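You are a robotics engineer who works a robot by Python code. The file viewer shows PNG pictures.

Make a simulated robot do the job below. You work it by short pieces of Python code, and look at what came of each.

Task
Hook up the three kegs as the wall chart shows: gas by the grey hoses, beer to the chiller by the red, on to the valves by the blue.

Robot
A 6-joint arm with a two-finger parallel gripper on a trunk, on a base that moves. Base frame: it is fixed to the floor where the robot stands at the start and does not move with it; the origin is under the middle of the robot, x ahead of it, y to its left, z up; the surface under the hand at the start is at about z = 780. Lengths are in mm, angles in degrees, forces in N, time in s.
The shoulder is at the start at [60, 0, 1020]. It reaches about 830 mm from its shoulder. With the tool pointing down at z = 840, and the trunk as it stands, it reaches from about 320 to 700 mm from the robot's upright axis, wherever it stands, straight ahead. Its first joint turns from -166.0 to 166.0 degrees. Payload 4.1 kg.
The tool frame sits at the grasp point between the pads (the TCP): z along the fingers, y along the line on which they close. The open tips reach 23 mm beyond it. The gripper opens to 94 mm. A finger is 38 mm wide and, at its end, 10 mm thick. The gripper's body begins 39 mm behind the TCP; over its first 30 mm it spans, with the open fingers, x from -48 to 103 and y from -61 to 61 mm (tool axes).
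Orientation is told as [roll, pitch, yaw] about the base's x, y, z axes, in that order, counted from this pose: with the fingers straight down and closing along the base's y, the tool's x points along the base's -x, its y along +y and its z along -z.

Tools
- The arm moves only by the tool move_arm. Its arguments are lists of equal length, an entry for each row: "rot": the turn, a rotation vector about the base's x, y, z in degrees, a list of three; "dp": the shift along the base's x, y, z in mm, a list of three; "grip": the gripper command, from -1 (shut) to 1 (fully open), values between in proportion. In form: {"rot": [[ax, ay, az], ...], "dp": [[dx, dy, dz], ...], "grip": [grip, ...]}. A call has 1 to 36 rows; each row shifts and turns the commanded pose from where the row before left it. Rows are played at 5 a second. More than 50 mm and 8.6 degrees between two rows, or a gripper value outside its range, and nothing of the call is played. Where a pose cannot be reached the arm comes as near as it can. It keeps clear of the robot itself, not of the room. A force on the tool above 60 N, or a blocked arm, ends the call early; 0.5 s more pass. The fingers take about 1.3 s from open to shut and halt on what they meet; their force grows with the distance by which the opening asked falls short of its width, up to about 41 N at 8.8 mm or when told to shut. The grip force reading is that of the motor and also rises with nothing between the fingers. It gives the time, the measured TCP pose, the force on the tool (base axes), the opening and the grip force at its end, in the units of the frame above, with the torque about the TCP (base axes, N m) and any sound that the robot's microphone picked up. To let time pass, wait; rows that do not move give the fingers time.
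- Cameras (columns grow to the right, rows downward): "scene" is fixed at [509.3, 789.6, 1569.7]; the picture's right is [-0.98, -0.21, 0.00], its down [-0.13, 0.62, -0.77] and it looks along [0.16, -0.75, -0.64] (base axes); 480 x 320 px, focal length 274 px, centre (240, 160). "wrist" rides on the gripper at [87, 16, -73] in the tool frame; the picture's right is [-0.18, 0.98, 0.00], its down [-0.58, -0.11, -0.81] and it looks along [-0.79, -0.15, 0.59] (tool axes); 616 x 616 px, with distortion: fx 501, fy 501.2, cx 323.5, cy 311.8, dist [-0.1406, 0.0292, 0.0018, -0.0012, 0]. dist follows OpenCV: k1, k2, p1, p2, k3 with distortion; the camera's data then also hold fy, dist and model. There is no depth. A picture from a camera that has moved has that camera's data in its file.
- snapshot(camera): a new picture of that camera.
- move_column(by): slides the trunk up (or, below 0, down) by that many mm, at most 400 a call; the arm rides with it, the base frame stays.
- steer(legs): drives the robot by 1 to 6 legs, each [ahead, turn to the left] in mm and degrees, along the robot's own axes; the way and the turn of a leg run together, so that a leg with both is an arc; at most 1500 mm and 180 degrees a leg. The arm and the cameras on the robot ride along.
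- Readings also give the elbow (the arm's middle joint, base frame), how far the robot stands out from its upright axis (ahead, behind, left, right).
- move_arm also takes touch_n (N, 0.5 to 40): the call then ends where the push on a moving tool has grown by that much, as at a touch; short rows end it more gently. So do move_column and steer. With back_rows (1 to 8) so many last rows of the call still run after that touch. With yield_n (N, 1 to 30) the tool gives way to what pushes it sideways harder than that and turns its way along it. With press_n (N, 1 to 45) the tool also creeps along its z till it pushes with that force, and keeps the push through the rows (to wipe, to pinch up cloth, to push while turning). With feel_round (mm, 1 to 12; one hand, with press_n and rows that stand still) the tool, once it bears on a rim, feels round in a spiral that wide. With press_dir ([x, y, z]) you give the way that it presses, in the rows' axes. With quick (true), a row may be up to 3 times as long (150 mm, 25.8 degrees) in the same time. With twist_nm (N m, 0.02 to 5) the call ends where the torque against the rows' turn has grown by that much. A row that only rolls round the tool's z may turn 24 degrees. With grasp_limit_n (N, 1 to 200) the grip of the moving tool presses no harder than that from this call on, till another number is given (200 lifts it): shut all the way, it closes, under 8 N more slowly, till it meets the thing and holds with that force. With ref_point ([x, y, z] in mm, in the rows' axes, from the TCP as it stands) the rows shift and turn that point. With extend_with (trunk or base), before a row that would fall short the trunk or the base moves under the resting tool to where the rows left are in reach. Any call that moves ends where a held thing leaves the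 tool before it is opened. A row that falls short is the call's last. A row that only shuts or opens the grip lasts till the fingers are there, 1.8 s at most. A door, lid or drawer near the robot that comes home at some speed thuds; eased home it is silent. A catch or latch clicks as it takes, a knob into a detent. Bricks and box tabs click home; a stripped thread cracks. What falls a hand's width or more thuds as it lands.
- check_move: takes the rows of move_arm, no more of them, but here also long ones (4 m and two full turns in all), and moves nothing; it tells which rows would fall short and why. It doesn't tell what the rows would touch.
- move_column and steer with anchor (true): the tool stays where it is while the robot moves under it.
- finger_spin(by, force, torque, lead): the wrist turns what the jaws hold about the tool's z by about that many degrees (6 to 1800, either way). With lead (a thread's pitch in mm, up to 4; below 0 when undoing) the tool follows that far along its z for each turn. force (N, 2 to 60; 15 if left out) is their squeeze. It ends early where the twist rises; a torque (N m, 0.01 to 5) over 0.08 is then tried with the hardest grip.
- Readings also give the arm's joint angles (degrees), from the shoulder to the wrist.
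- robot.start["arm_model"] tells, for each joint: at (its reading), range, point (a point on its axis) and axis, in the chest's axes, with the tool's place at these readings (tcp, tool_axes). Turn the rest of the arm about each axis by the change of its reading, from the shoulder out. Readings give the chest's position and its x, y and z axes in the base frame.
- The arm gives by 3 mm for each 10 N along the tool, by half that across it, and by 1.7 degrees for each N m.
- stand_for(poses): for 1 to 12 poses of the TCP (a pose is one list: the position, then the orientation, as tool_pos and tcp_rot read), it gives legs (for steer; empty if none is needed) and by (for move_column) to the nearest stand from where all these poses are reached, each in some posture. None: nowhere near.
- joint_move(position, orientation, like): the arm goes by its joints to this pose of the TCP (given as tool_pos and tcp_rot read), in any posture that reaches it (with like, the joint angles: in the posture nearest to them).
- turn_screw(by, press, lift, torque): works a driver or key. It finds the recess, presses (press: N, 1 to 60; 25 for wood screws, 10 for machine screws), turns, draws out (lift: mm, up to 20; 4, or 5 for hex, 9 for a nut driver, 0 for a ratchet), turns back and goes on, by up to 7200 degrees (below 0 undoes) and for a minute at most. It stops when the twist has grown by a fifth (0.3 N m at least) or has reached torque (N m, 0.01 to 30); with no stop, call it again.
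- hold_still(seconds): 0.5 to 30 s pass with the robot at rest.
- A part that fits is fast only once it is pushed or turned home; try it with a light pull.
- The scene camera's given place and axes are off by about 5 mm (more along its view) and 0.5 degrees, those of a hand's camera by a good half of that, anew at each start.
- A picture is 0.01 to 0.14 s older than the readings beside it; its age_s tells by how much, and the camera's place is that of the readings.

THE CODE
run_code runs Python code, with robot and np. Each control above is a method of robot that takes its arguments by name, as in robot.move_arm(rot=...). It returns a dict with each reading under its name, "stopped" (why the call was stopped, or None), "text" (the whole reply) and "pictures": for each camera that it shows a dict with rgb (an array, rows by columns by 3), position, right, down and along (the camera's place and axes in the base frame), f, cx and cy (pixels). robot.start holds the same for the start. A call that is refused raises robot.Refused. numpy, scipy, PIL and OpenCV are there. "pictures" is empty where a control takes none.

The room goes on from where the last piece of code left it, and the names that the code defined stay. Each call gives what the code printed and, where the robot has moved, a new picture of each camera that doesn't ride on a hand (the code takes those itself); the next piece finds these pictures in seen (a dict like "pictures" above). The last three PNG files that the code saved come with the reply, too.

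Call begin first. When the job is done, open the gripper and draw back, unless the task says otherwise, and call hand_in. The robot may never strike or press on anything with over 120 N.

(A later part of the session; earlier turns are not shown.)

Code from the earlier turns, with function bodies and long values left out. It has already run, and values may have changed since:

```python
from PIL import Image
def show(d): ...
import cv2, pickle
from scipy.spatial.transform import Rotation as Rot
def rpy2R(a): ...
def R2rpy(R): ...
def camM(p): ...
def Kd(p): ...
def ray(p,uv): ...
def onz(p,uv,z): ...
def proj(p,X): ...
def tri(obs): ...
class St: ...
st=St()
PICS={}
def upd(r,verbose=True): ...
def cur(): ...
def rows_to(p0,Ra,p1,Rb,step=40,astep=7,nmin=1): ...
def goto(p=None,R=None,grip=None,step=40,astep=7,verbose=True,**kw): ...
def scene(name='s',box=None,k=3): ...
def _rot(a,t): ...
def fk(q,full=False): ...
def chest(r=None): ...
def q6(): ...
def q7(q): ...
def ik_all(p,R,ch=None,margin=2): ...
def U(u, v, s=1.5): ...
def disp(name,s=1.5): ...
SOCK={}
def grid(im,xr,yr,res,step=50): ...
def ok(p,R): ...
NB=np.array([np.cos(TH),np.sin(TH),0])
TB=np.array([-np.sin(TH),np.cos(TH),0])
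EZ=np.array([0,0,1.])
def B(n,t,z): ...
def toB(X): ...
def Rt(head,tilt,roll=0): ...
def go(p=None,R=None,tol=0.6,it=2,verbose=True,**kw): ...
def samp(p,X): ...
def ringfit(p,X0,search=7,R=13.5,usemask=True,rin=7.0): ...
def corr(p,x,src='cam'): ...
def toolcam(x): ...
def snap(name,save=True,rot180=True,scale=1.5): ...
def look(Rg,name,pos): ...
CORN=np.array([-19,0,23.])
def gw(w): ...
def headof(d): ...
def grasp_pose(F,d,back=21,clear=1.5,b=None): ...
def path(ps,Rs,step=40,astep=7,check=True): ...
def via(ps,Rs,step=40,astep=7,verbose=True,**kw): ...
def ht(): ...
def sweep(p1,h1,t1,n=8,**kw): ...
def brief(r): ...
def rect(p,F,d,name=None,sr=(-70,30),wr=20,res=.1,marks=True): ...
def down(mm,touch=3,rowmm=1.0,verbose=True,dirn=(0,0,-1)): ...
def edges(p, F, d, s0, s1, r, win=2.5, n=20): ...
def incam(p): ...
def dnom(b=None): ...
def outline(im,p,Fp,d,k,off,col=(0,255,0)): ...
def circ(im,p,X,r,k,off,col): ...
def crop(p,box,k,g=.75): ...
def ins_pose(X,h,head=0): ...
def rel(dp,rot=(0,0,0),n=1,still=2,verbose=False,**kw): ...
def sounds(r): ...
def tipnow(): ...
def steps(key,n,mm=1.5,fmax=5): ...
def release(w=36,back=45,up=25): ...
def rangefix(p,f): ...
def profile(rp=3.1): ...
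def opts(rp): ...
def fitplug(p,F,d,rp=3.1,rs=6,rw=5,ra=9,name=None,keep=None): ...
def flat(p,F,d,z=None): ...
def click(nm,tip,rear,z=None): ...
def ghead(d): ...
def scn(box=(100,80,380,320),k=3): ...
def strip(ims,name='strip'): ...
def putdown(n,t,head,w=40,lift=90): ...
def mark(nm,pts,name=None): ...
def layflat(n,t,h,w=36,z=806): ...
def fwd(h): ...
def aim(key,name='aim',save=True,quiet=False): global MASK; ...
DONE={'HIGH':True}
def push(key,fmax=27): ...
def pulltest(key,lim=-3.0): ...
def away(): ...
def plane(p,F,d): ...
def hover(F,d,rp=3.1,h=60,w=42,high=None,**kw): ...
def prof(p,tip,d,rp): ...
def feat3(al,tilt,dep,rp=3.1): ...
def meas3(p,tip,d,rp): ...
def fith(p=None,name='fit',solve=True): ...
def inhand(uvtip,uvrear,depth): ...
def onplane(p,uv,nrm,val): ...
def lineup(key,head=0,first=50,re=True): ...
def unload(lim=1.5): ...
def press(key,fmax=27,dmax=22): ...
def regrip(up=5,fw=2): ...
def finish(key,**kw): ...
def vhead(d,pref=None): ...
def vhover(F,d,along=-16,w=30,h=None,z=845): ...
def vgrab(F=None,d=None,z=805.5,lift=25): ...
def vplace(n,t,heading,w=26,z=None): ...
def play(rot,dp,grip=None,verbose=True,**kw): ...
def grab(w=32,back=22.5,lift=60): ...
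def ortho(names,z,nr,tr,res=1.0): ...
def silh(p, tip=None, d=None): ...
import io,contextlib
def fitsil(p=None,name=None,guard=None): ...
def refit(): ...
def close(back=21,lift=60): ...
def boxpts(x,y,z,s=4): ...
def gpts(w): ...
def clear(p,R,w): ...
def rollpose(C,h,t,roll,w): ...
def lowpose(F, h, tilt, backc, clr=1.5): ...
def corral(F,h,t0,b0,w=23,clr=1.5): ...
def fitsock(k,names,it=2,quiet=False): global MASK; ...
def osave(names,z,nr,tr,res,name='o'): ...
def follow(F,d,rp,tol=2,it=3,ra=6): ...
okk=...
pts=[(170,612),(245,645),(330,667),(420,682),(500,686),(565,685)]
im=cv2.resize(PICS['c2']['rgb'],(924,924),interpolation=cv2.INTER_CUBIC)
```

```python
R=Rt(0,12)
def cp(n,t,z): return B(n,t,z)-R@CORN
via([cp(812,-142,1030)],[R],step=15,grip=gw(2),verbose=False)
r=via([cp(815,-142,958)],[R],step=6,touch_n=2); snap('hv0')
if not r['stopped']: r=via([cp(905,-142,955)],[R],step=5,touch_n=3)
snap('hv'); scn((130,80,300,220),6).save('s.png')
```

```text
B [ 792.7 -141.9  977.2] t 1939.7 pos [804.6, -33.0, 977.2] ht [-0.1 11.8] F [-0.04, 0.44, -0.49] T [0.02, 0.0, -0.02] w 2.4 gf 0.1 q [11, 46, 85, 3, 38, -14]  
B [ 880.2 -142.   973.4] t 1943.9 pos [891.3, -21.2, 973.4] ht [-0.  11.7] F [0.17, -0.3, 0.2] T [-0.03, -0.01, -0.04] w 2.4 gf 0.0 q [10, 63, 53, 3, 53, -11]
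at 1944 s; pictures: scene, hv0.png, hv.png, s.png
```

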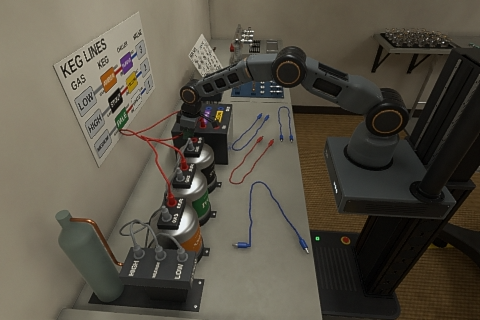

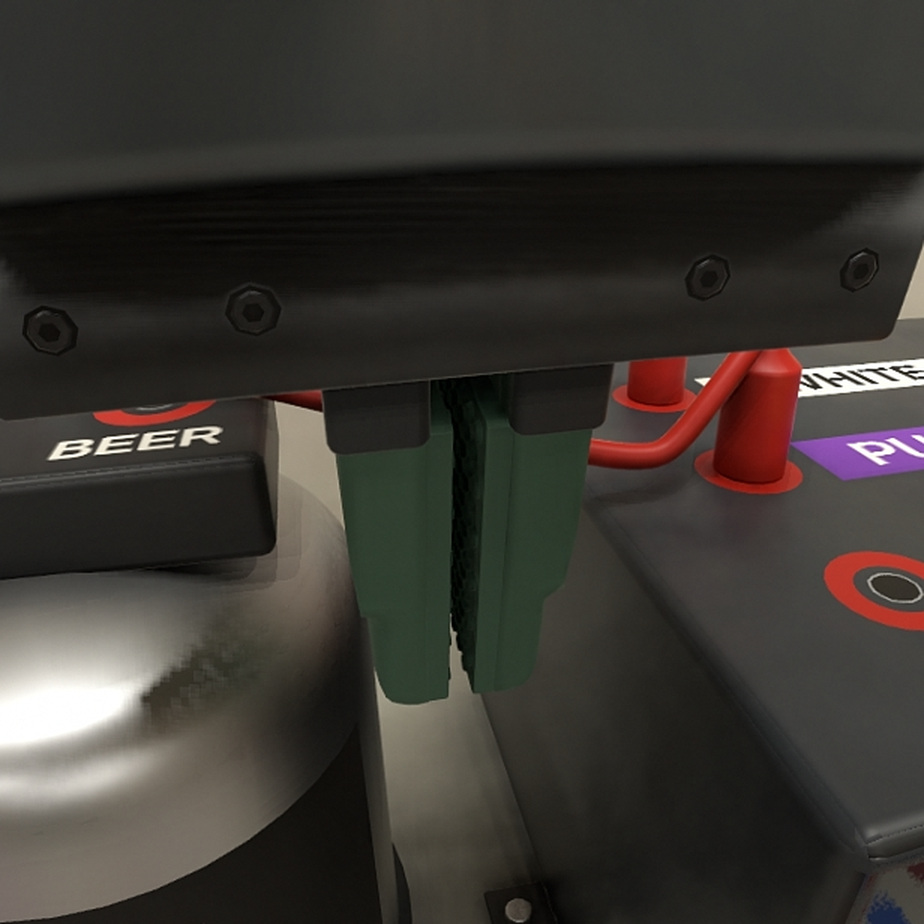

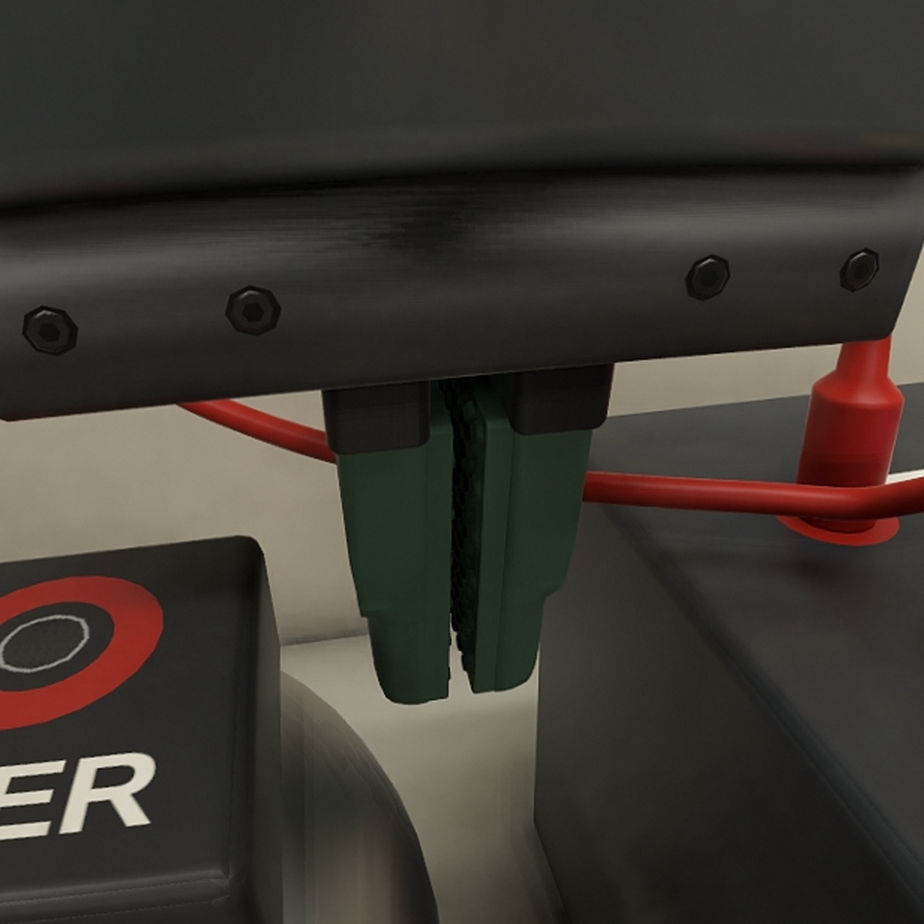

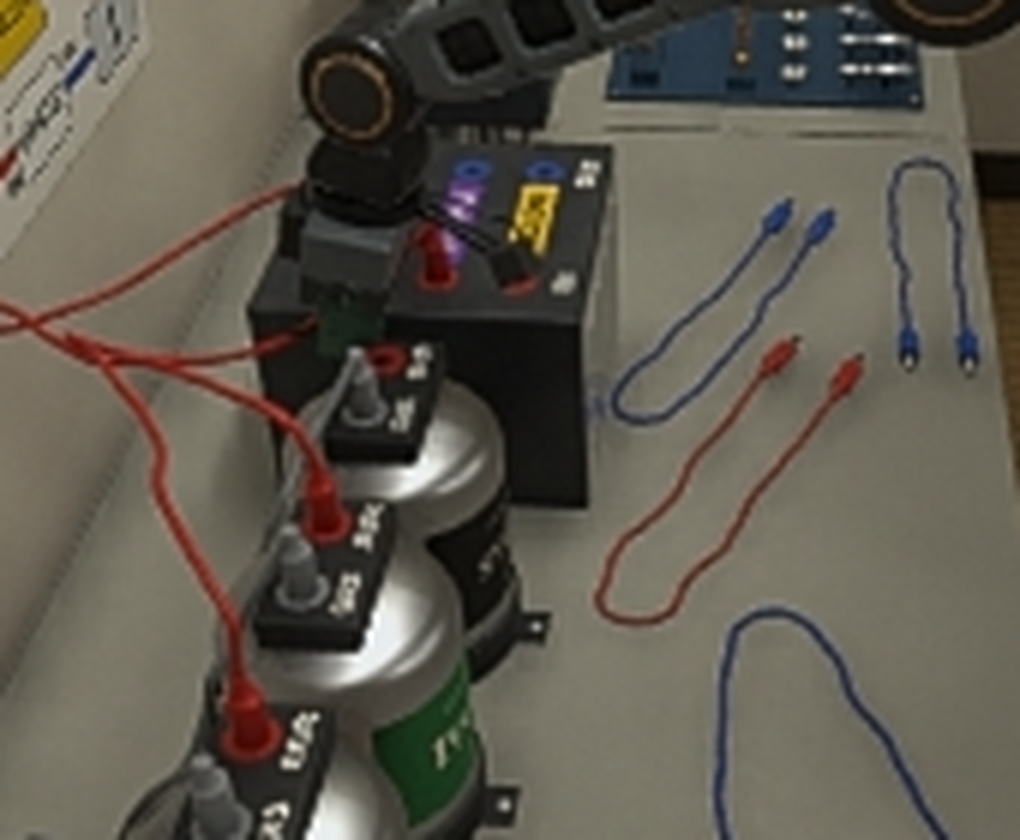

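```python
r=via([cp(815,-142,958)],[R],step=6,touch_n=3,verbose=False)
r=via([cp(800,-142,1050)],[R],step=15,verbose=False,grip=1)
sweep(B(780,-140,1090),0,0,step=25,grip=1); snap('c1'); scn((130,80,300,220),6).save('s.png')
```

```text
B [ 781.5 -139.  1090.2] t 1951.9 pos [793.1, -31.7, 1090.2] ht [-0.1 -0.2] F [0.45, 0.26, -0.01] T [0.03, 0.04, -0.01] w 93.6 gf 0.0 q [10, 40, 74, 0, 67, -10]
at 1952 s; pictures: scene, c1.png, s.png
```

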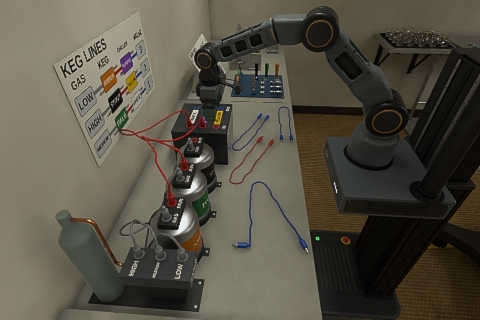

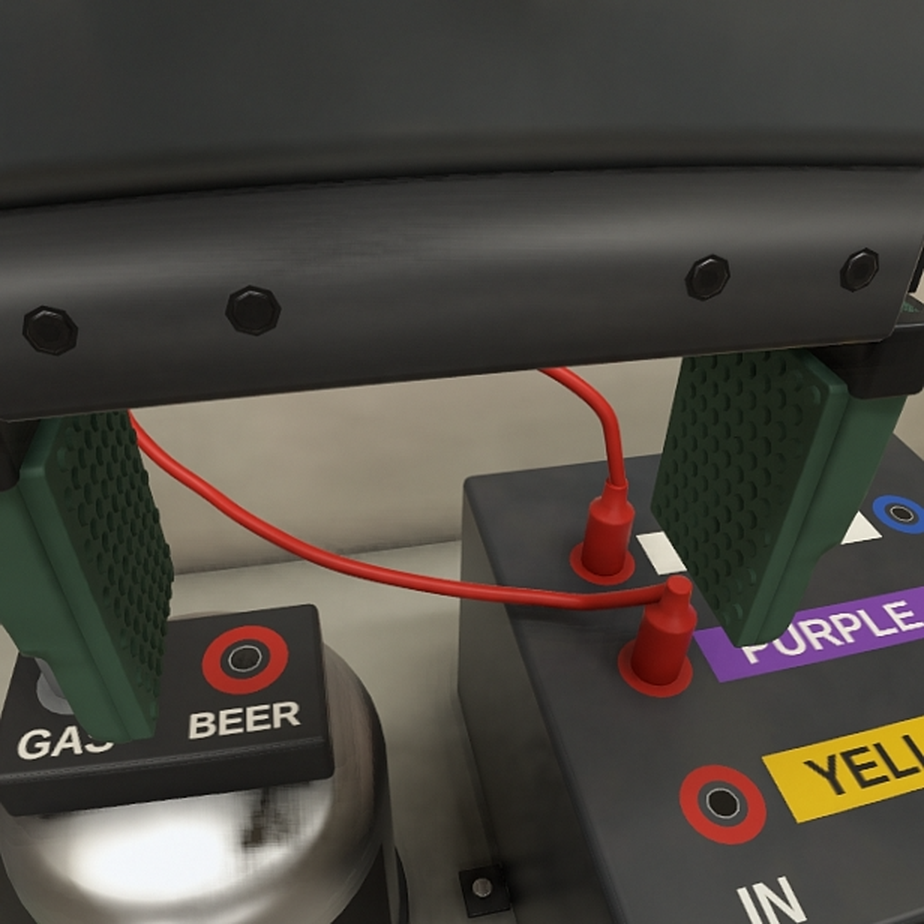

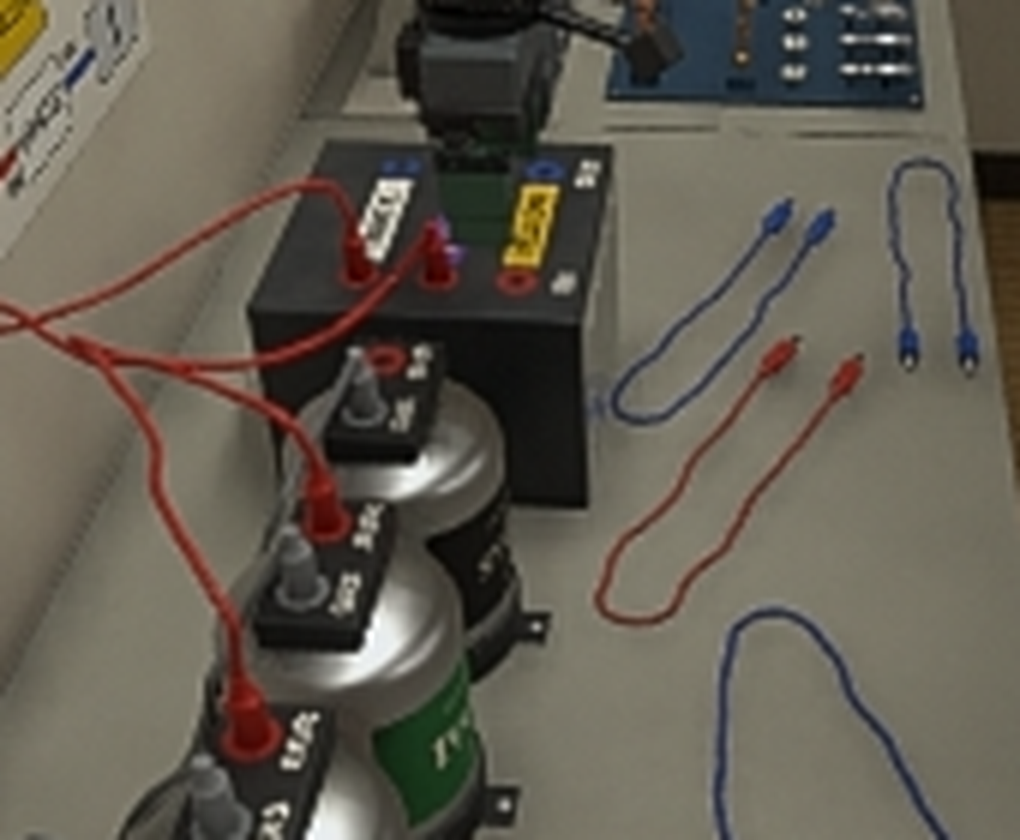

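```python
F,d=click('b2',(557,746),(400,744))
sweep(B(640,-200,1060),30,-10,step=30,grip=gw(36),verbose=False)
hover(F,d,rp=3.9,w=34)
```

```text
plug F [ 545.2 -368.6  788. ] head -110.2 len 60.3
fit [ 0.9 -0.7 -0. ] 0.44 [ 544.2 -369.2  788. ] -110.2
at 1959 s; pictures: scene, hv.png, fit.png
```

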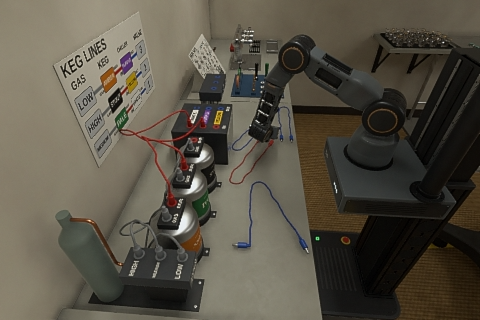

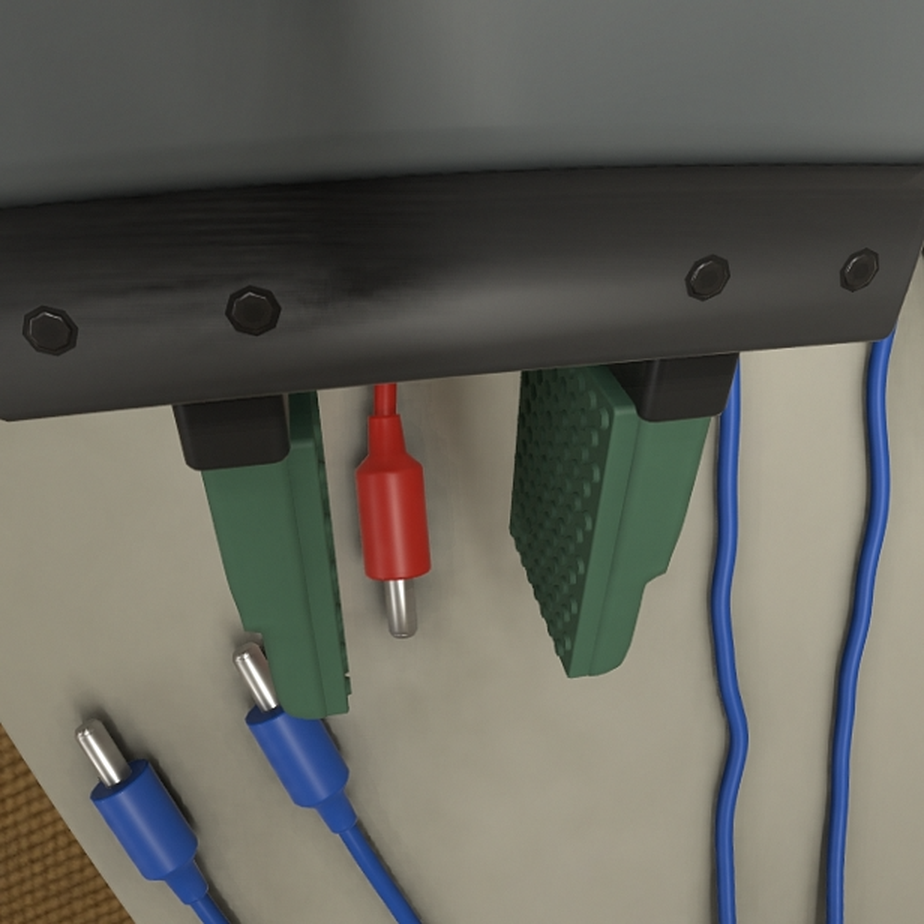

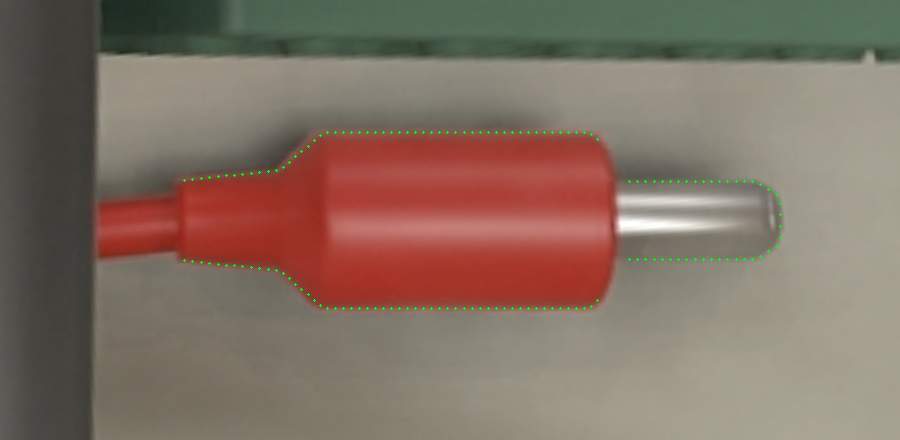

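```python
grab(w=30,back=21)
r=sweep(B(600,-310,960),80,-10,step=15,touch_n=3)
snap('hv'); scn((170,80,320,220),6).save('s.png')
```

```text
fit [-0.6  0.4 -0.2] 0.441
  [stop] stopped in row 9: the force on the tool changed by as much a
corner z 779.9 F [-0.4, -0.7, 1.0]
width 16.7 [0.07, 0.0, -0.26]
t 1967.7 pos [597.3, -258.3, 869.1] ht [ 69.9 -60.1] F [0.03, 0.15, -0.15] T [0.0, 0.02, 0.0] w 16.7 gf 41.2 q [23, 60, 107, -85, 60, -15]  
tilt 0.9  tip [10.   1.4 53.8] along 41.2 side 0.0 q 0.62 1.33
B [ 600.9 -312.1  960. ] t 1972.5 pos [637.7, -227.7, 960.0] ht [79.9 -9.7] F [-0.22, 0.3, -0.24] T [-0.04, 0.02, 0.03] w 16.7 gf 40.9 q [34, 35, 108, -16, 33, -100]
at 1973 s; pictures: scene, fit.png, hv.png, s.png
```

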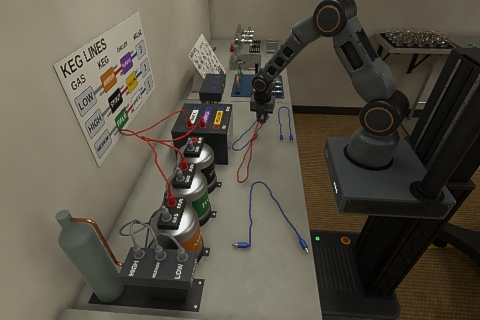

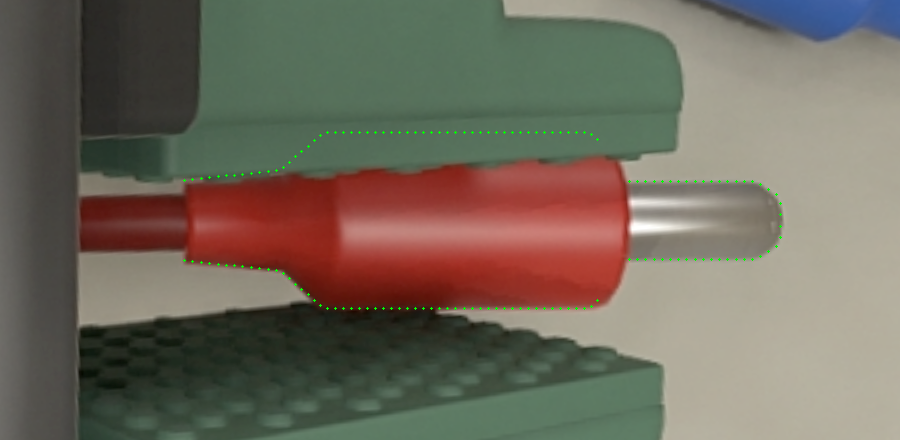

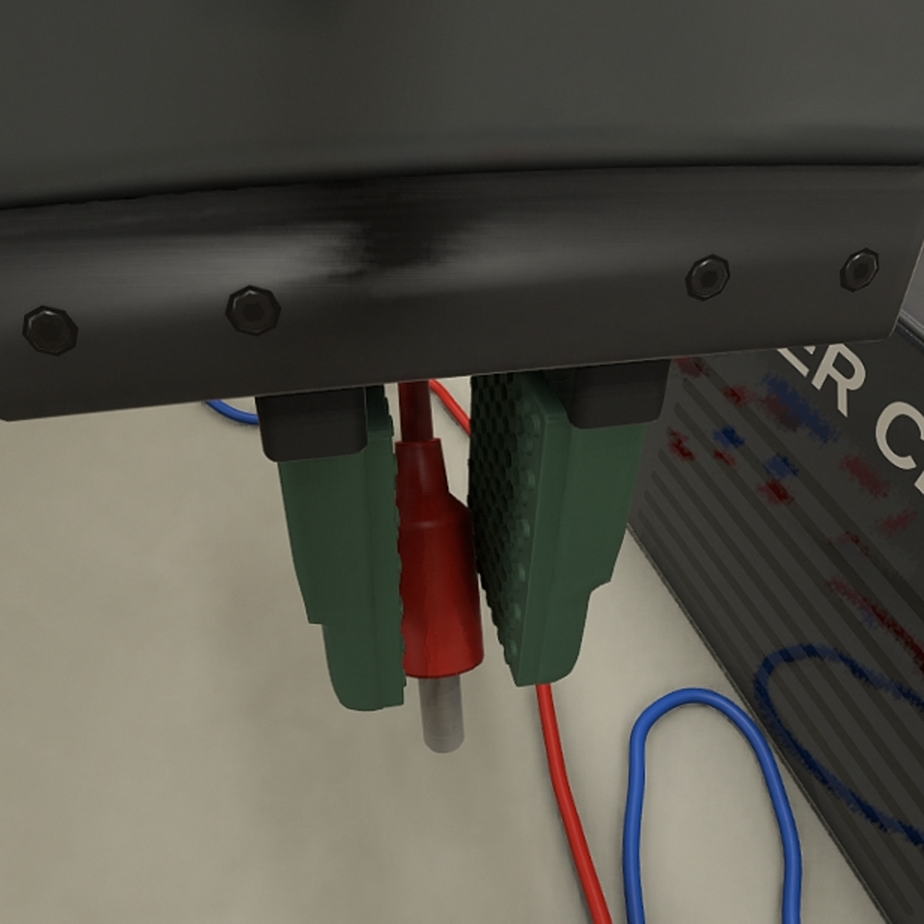

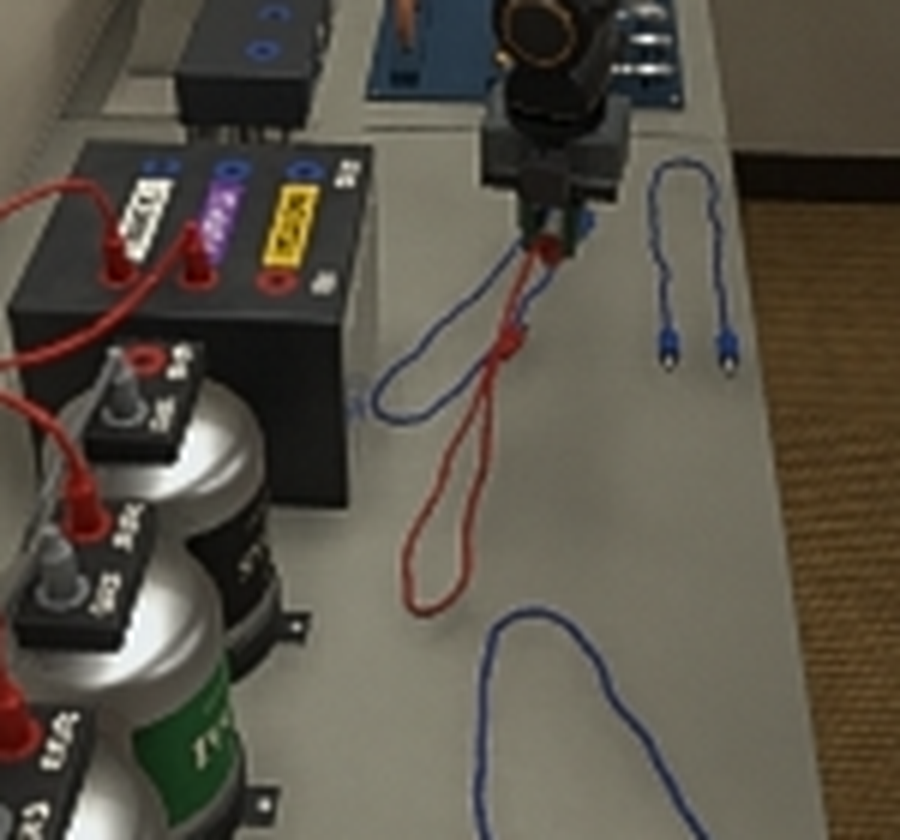

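```python
p,R=lowpose(B(548,-362,788),70,-60,22,clr=40)
sweep(p,70,-60,step=15,touch_n=3)
p,R=lowpose(B(548,-362,788),70,-60,22,clr=1.5); r=via([p],[R],step=3,touch_n=3)
rel([0,0,0],grip=gw(32),still=4); rel([0,0,70],n=7)
sweep(B(590,-340,930),75,-55,step=20,grip=1); snap('b2')
```

```text
B [ 558.  -331.5  848. ] t 1978.0 pos [597.8, -252.7, 848.0] ht [ 70.  -60.2] F [-0.04, -0.36, 0.29] T [0.02, 0.01, 0.0] w 16.7 gf 41.3 q [22, 63, 105, -85, 60, -13]  
B [ 558.7 -331.2  809. ] t 1981.2 pos [598.5, -252.3, 809.0] ht [ 70.  -59.7] F [-0.33, 0.21, 0.81] T [-0.01, 0.01, -0.01] w 16.7 gf 40.5 q [22, 70, 100, -86, 60, -12]  
B [ 589.4 -338.   930.1] t 1987.0 pos [629.8, -254.9, 930.1] ht [ 74.8 -55.1] F [0.26, 0.37, 0.12] T [-0.02, 0.01, -0.02] w 94.0 gf 0.1 q [22, 49, 109, -82, 55, -27]
at 1987 s; pictures: scene, b2.png
```

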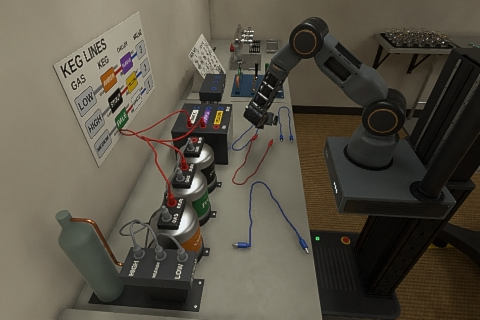

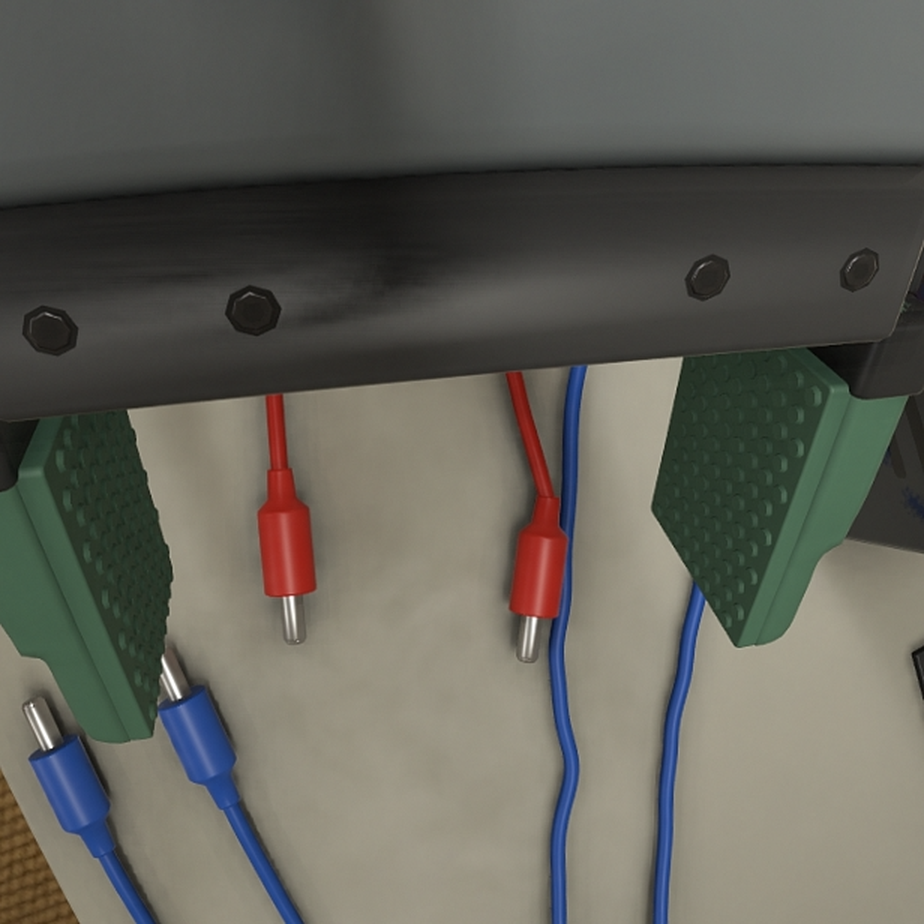

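```python
F,d=click('b2',(526,661),(549,497))
hover(F,d,rp=3.9,w=28,h=30)
F,d=st.F.copy(),st.dw.copy(); h=ht()[0]
p,R=lowpose(F,h,-60,19,clr=7.5); r=via([p],[R],step=2,touch_n=2.5); pp,RR=cur(); print('corner',(pp+RR@CORN)[2])
snap('hv0')
side=fwd(h+90)
r=rel(40*side,n=12,still=2,verbose=True); snap('hv')
```

```text
plug F [ 622.  -407.3  788. ] head -118.7 len 59.5
  [stop] stopped in row 4: the arm was blocked (hand on something out
fit [-1.   1.   0.5] 0.441 [ 623.4 -407.   788. ] -118.2
  [stop] stopped in row 8: the arm was blocked (hand on something out
B [ 635.1 -385.5  890.5] t 1993.1 pos [681.5, -295.7, 890.5] ht [ 61.1 -60.4] F [-0.3, 0.3, 0.4] T [-0.01, -0.02, -0.04] w 28.2 gf 0.0 q [24, 66, 82, -70, 67, -34] STOP: stopped in row 8: the arm was blocked (hand on something outside); the commanded pose is now the measured one
   >> the wrist leant on something, up to 66 N
   >> hardest press of base, trunk or arm so far: 65 N
   >> stops so far: 2
   >> stopped in row 8: the arm was blocked (hand on something outside); the commanded pose is now the measured one
corner 862.628898639544
t 1996.0 pos [643.9, -280.5, 890.9] ht [ 61.1 -60.4] F [0.2, -0.37, -0.13] T [0.0, 0.03, 0.02] w 28.2 gf 0.0 q [24, 62, 92, -72, 65, -27]  
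   >> hardest press of base, trunk or arm so far: 65 N
   >> stops so far: 2
at 1996 s; hardest press of base, trunk or arm so far: 65 N; pictures: scene, fit.png, hv0.png, hv.png
```

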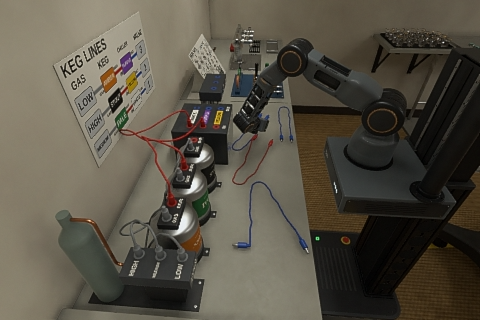

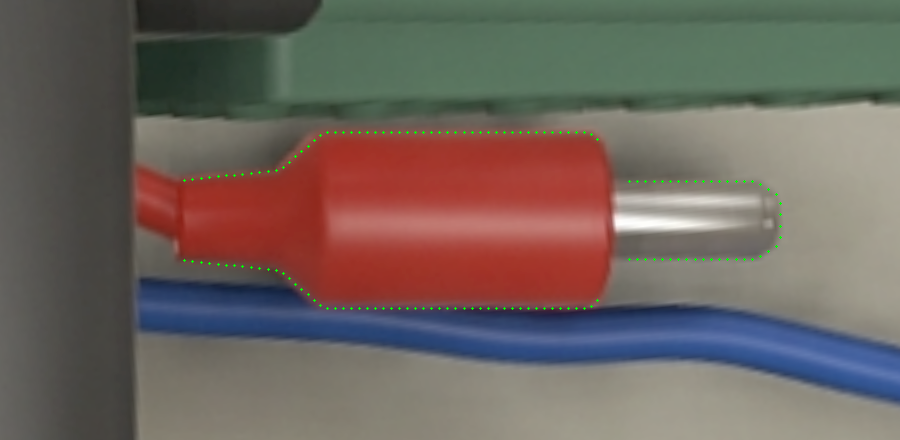

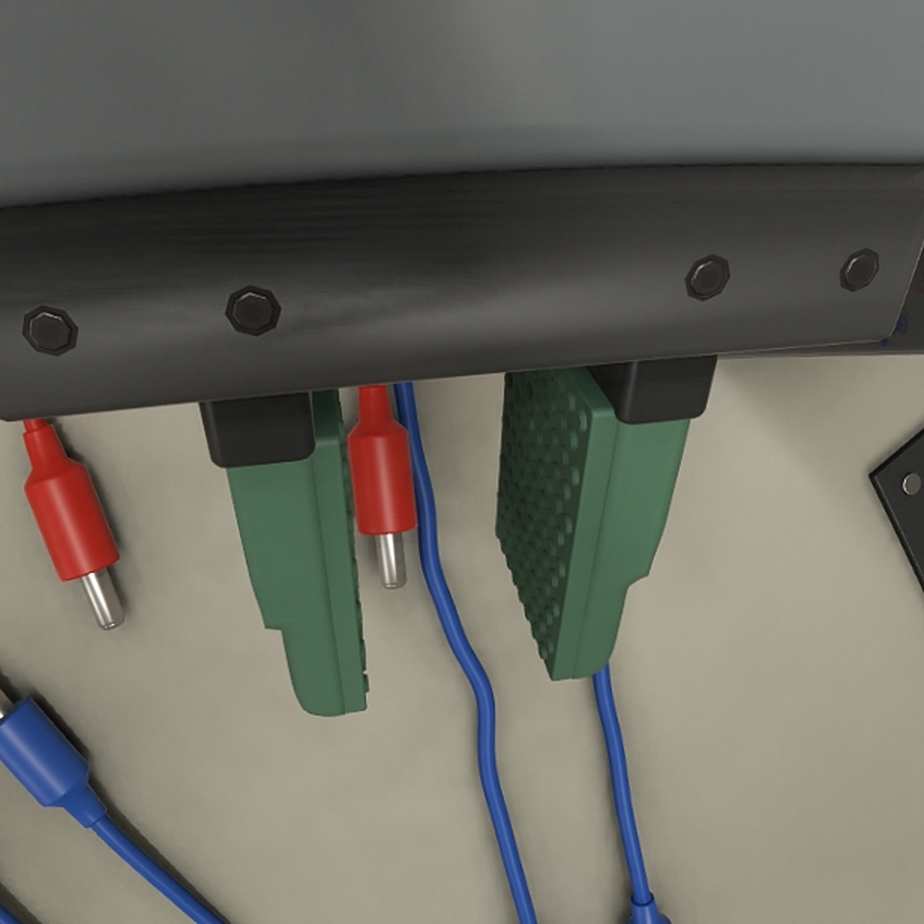

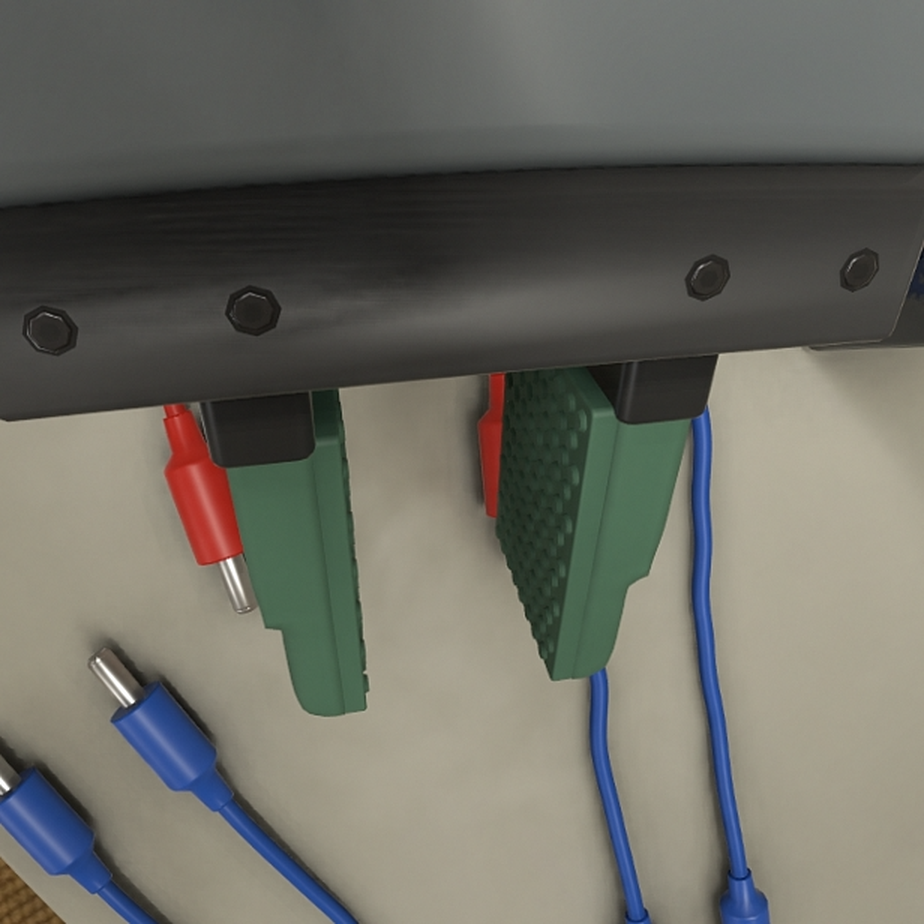

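```python
BOX=[((737,965),(-428,-185),950),((785,885),(-725,-495),982),((755,960),(325,440),1010),((1085,1300),(-2000,2000),3000)]
def dist_room(W):
    W=np.atleast_2d(W); n=W@NB; t=W@TB; z=W[:,2]; d=z-780
    for tk in (240,88,-64):
        r=np.hypot(n-849,t-tk); d=np.minimum(d,np.hypot(np.maximum(r-63,0),np.maximum(z-955,0)))
        d=np.minimum(d,np.sqrt(np.maximum(np.abs(n-845)-28,0)**2+np.maximum(np.abs(t-tk)-50,0)**2+np.maximum(z-979,0)**2))
    for (n0,n1),(t0,t1),zt in BOX:
        d=np.minimum(d,np.sqrt(np.maximum.reduce([n0-n,n-n1,0*n])**2+np.maximum.reduce([t0-t,t-t1,0*n])**2+np.maximum(z-zt,0)**2))
    return d
def arm_clear(p,R):
    c,C=chest(); w=p-177*R[:,2]; s=c+C@np.array([60,0,0.]); D=np.linalg.norm(w-s); L1,L2=314.2,338.8
    a=(L1*L1+D*D-L2*L2)/(2*D); u=(w-s)/D; v=EZ-(EZ@u)*u; v/=np.linalg.norm(v); e=s+a*u+np.sqrt(max(L1*L1-a*a,0))*v
    pts=[p-k*R[:,2] for k in (110,140,177)]+[w+(e-w)*x for x in np.linspace(.15,1,7)]
    return dist_room(np.array(pts)).min()-55
_via0=via
def via(ps,Rs,minclear=8,**kw):
    p0,R0=cur(); c0=arm_clear(p0,R0)
    for p,R in zip(ps,Rs):
        rv=Rot.from_matrix(R@R0.T).as_rotvec()
        for x in np.linspace(.2,1,5):
            q=p0+(np.array(p)-p0)*x; c=arm_clear(q,Rot.from_rotvec(rv*x).as_matrix()@R0)
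            if c<min(minclear,c0-1): raise RuntimeError('wrist too near the room: %.0f at %s'%(c,toB(q)))
        p0,R0=np.array(p),R
    r=_via0(ps,Rs,**kw)
    if r['stopped'] and 'blocked' in r['stopped']: raise RuntimeError('ARM BLOCKED')
    return r
print(arm_clear(B(635.1,-385.5,890.5),Rt(61,-60)),arm_clear(*cur()))
sweep(B(600,-330,1000),50,-30,step=20,grip=1,verbose=False)
sweep(B(720,-300,1100),0,0,step=25,grip=1); pic=snap('c1')
for k in ['Y_in','Y_out','Pu_out','W_out']:
    f=ringfit(pic,SOCK[k]); print(k,None if f is None else (toB(f['X']-SOCK[k]),round(f['R'],2),f['n']))
```

```text
-14.97569467641587 15.217765811910638
  [note] ['hardest press of base, trunk or arm so far: 65 N', 'stops so far: 2']
  [note] ['hardest press of base, trunk or arm so far: 65 N', 'stops so far: 2']
B [ 719.6 -302.1 1098.9] t 2002.0 pos [753.9, -201.7, 1098.9] ht [-0.2  0.1] F [0.34, 0.11, 0.07] T [-0.01, 0.03, 0.0] w 93.9 gf 0.2 q [29, 38, 75, 0, 67, -29]  
   >> hardest press of base, trunk or arm so far: 65 N
   >> stops so far: 2
Y_in (array([-1.6, -1.2,  0. ]), np.float64(13.22), 72)
Y_out (array([-1.2,  0.1,  0. ]), np.float64(13.3), 72)
Pu_out (array([-1.3,  0.3,  0. ]), np.float64(13.29), 72)
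W_out (array([-1. ,  0.2,  0. ]), np.float64(13.31), 72)
at 2002 s; hardest press of base, trunk or arm so far: 65 N; pictures: scene, c1.png
```

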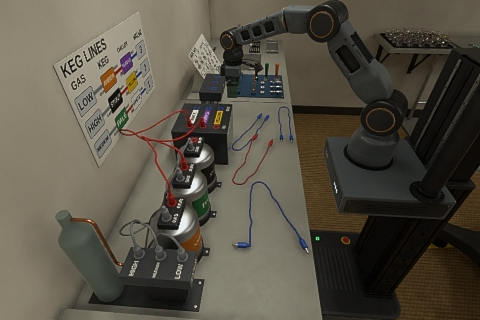

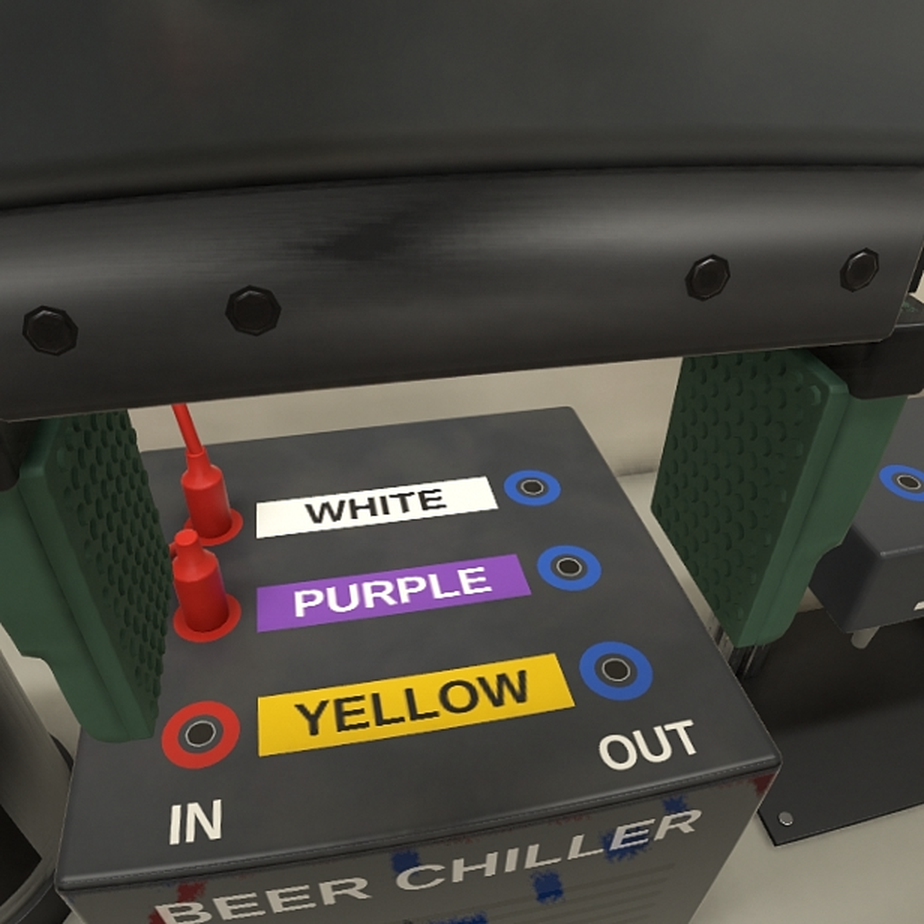

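```python
_sounds0=sounds
def sounds(r): return [x for x in _sounds0(r) if 'hardest press' not in x and 'stops so far' not in x]
F=B(623.4,-407,788); d=fwd(-118)
sweep(B(630,-390,980),50,0,step=25,grip=gw(28),verbose=False)
vhover(F,d,along=-10,w=28,h=62)
```

```text
at 2008 s; hardest press of base, trunk or arm so far: 65 N; pictures: scene, hv.png
```

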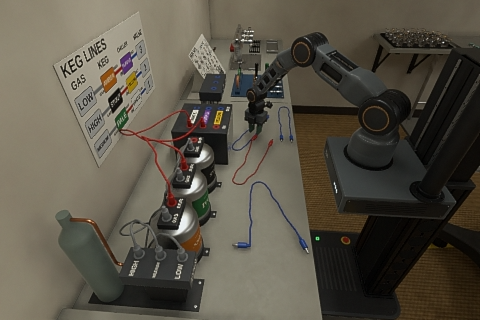

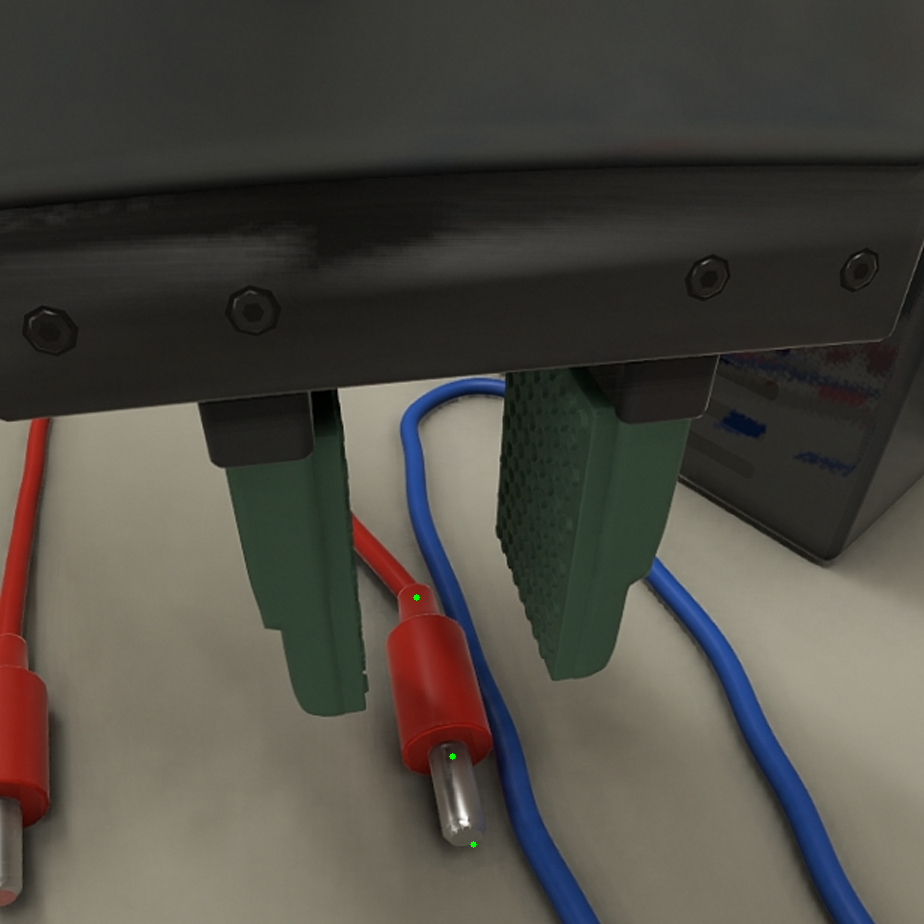

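```python
vgrab(z=810,lift=12)
Fc=B(590,-408,788); h=86; d0=-fwd(h)
p,R=lowpose(Fc,h,0,28,clr=15); via([p],[R],step=6,astep=4,touch_n=3,verbose=False)
p,R=lowpose(Fc,h,0,28,clr=6); via([p],[R],step=2,touch_n=3)
rel([0,0,0],grip=gw(23),still=4)
p,R=lowpose(Fc,h,0,28,clr=3); via([p],[R],step=2,touch_n=3,verbose=False); snap('hv0')
r=corral(Fc,h,0,28,clr=3); snap('hv')
```

```text
B [ 628.2 -397.   811.5] t 2012.1 pos [676.3, -308.1, 811.5] ht [62.3 -0.5] F [0.43, -0.01, 0.23] T [0.05, -0.02, 0.0] w 28.6 gf 0.0 q [42, 67, 78, 0, 35, -104]  
   >> hardest press of base, trunk or arm so far: 65 N
   >> stops so far: 2
t 2013.5 pos [676.3, -308.2, 811.5] ht [62.2 -0.3] F [-0.06, -0.26, 0.27] T [0.03, 0.0, 0.04] w 16.3 gf 41.2 q [42, 67, 78, 0, 35, -104]  
   >> hardest press of base, trunk or arm so far: 65 N
   >> stops so far: 2
B [ 590.6 -399.3  811.3] t 2018.3 pos [639.3, -315.5, 811.3] ht [86.1  0.1] F [-0.14, 0.57, 2.55] T [-0.02, -0.02, -0.02] w 16.3 gf 40.6 q [46, 64, 85, 0, 31, -133]  
   >> hardest press of base, trunk or arm so far: 65 N
   >> stops so far: 2
B [ 591.8 -377.1  808.1] t 2026.8 pos [637.5, -293.3, 808.1] ht [ 86.3 -60.2] F [0.06, -0.01, 0.11] T [-0.01, -0.03, -0.01] w 22.7 gf 0.2 q [27, 70, 99, -107, 56, -12]  
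   >> hardest press of base, trunk or arm so far: 65 N
   >> stops so far: 2
at 2027 s; hardest press of base, trunk or arm so far: 65 N; pictures: scene, hv0.png, hv.png
```

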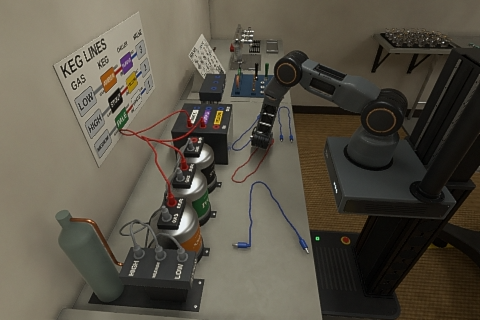

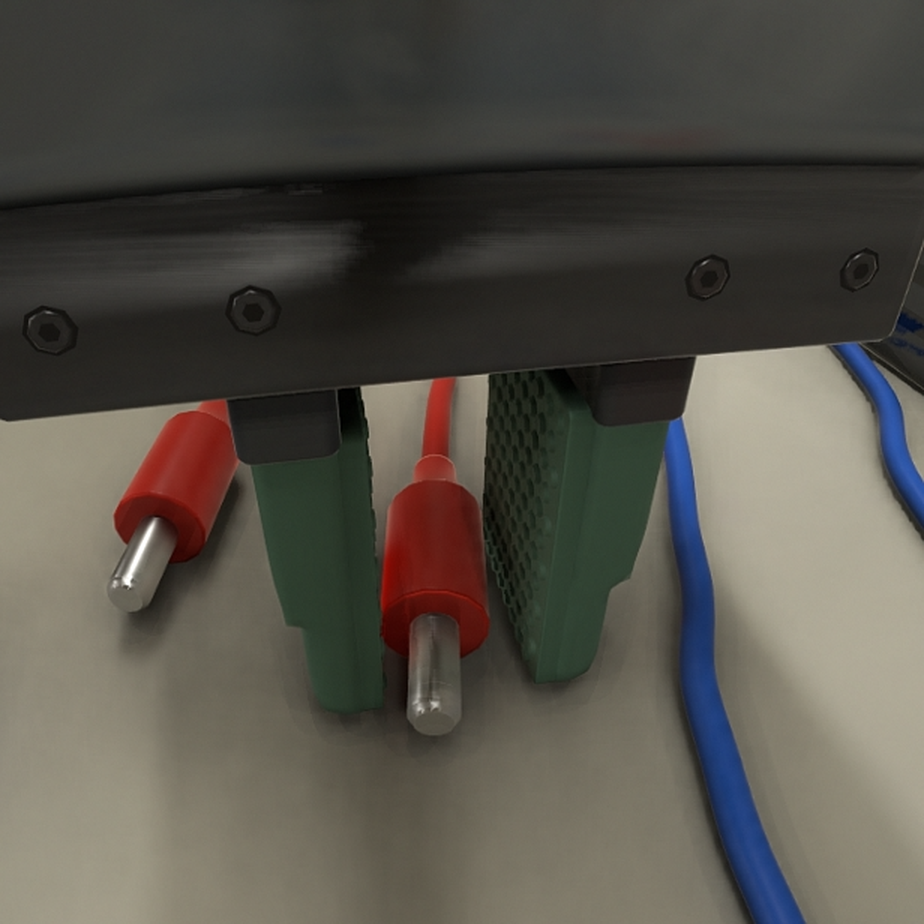

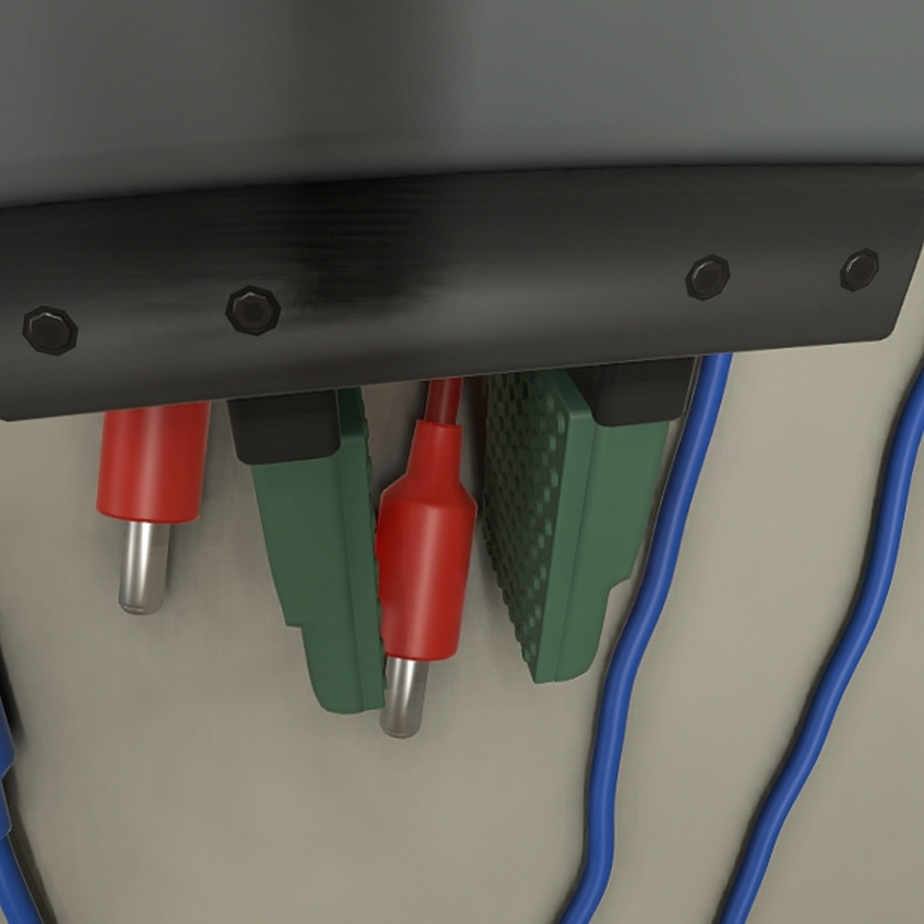

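```python
_brief0=brief
def brief(r):
    s=io.StringIO()
    with contextlib.redirect_stdout(s): _brief0(r)
    print('\n'.join(l for l in s.getvalue().splitlines() if 'hardest press' not in l and 'stops so far' not in l))
r=down(9,verbose=False); p,R=cur(); cz=(p+R@CORN)[2]; print('corner z',round(cz,1),r['wrist_force'])
F,d=click('hv',(400,737),(438,423))
back,sc=follow(F,d,3.9,tol=3,it=1)
assert 777<cz<782.5
close(back if abs(back-21)<3 else 21,50)
r=sweep(B(630,-330,960),88,-15,step=15,touch_n=3)
snap('hv'); scn((170,80,320,220),6).save('s.png')
```

```text
  [stop] stopped in row 3: the force on the tool changed by as much a
corner z 779.4 [-0.9, 0.2, 1.0]
plug F [ 584.9 -406.4  788. ] head -105.7 len 59.9
[-0.1 -0.6 -0.7] 0.46 [ 584.2 -406.1  788. ] -106.4 back 17.3 corner z 779.4
width 16.5 [0.18, -0.16, 0.15]
t 2032.4 pos [636.5, -290.2, 860.0] ht [ 86.2 -60. ] F [0.1, 0.08, 0.0] T [0.02, -0.02, -0.01] w 16.5 gf 40.9 q [27, 61, 106, -105, 56, -14]  
tilt 0.9  tip [10.4  2.  54.5] along 41.9 side 0.8 q 0.61 1.29
B [ 631.2 -330.8  959.3] t 2037.7 pos [670.3, -242.1, 959.3] ht [ 88.2 -15.1] F [-0.1, 0.25, -0.17] T [-0.03, -0.01, -0.02] w 16.5 gf 40.8 q [32, 39, 102, -24, 34, -101]
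at 2038 s; hardest press of base, trunk or arm so far: 65 N; pictures: scene, fit.png, hv.png, s.png
```

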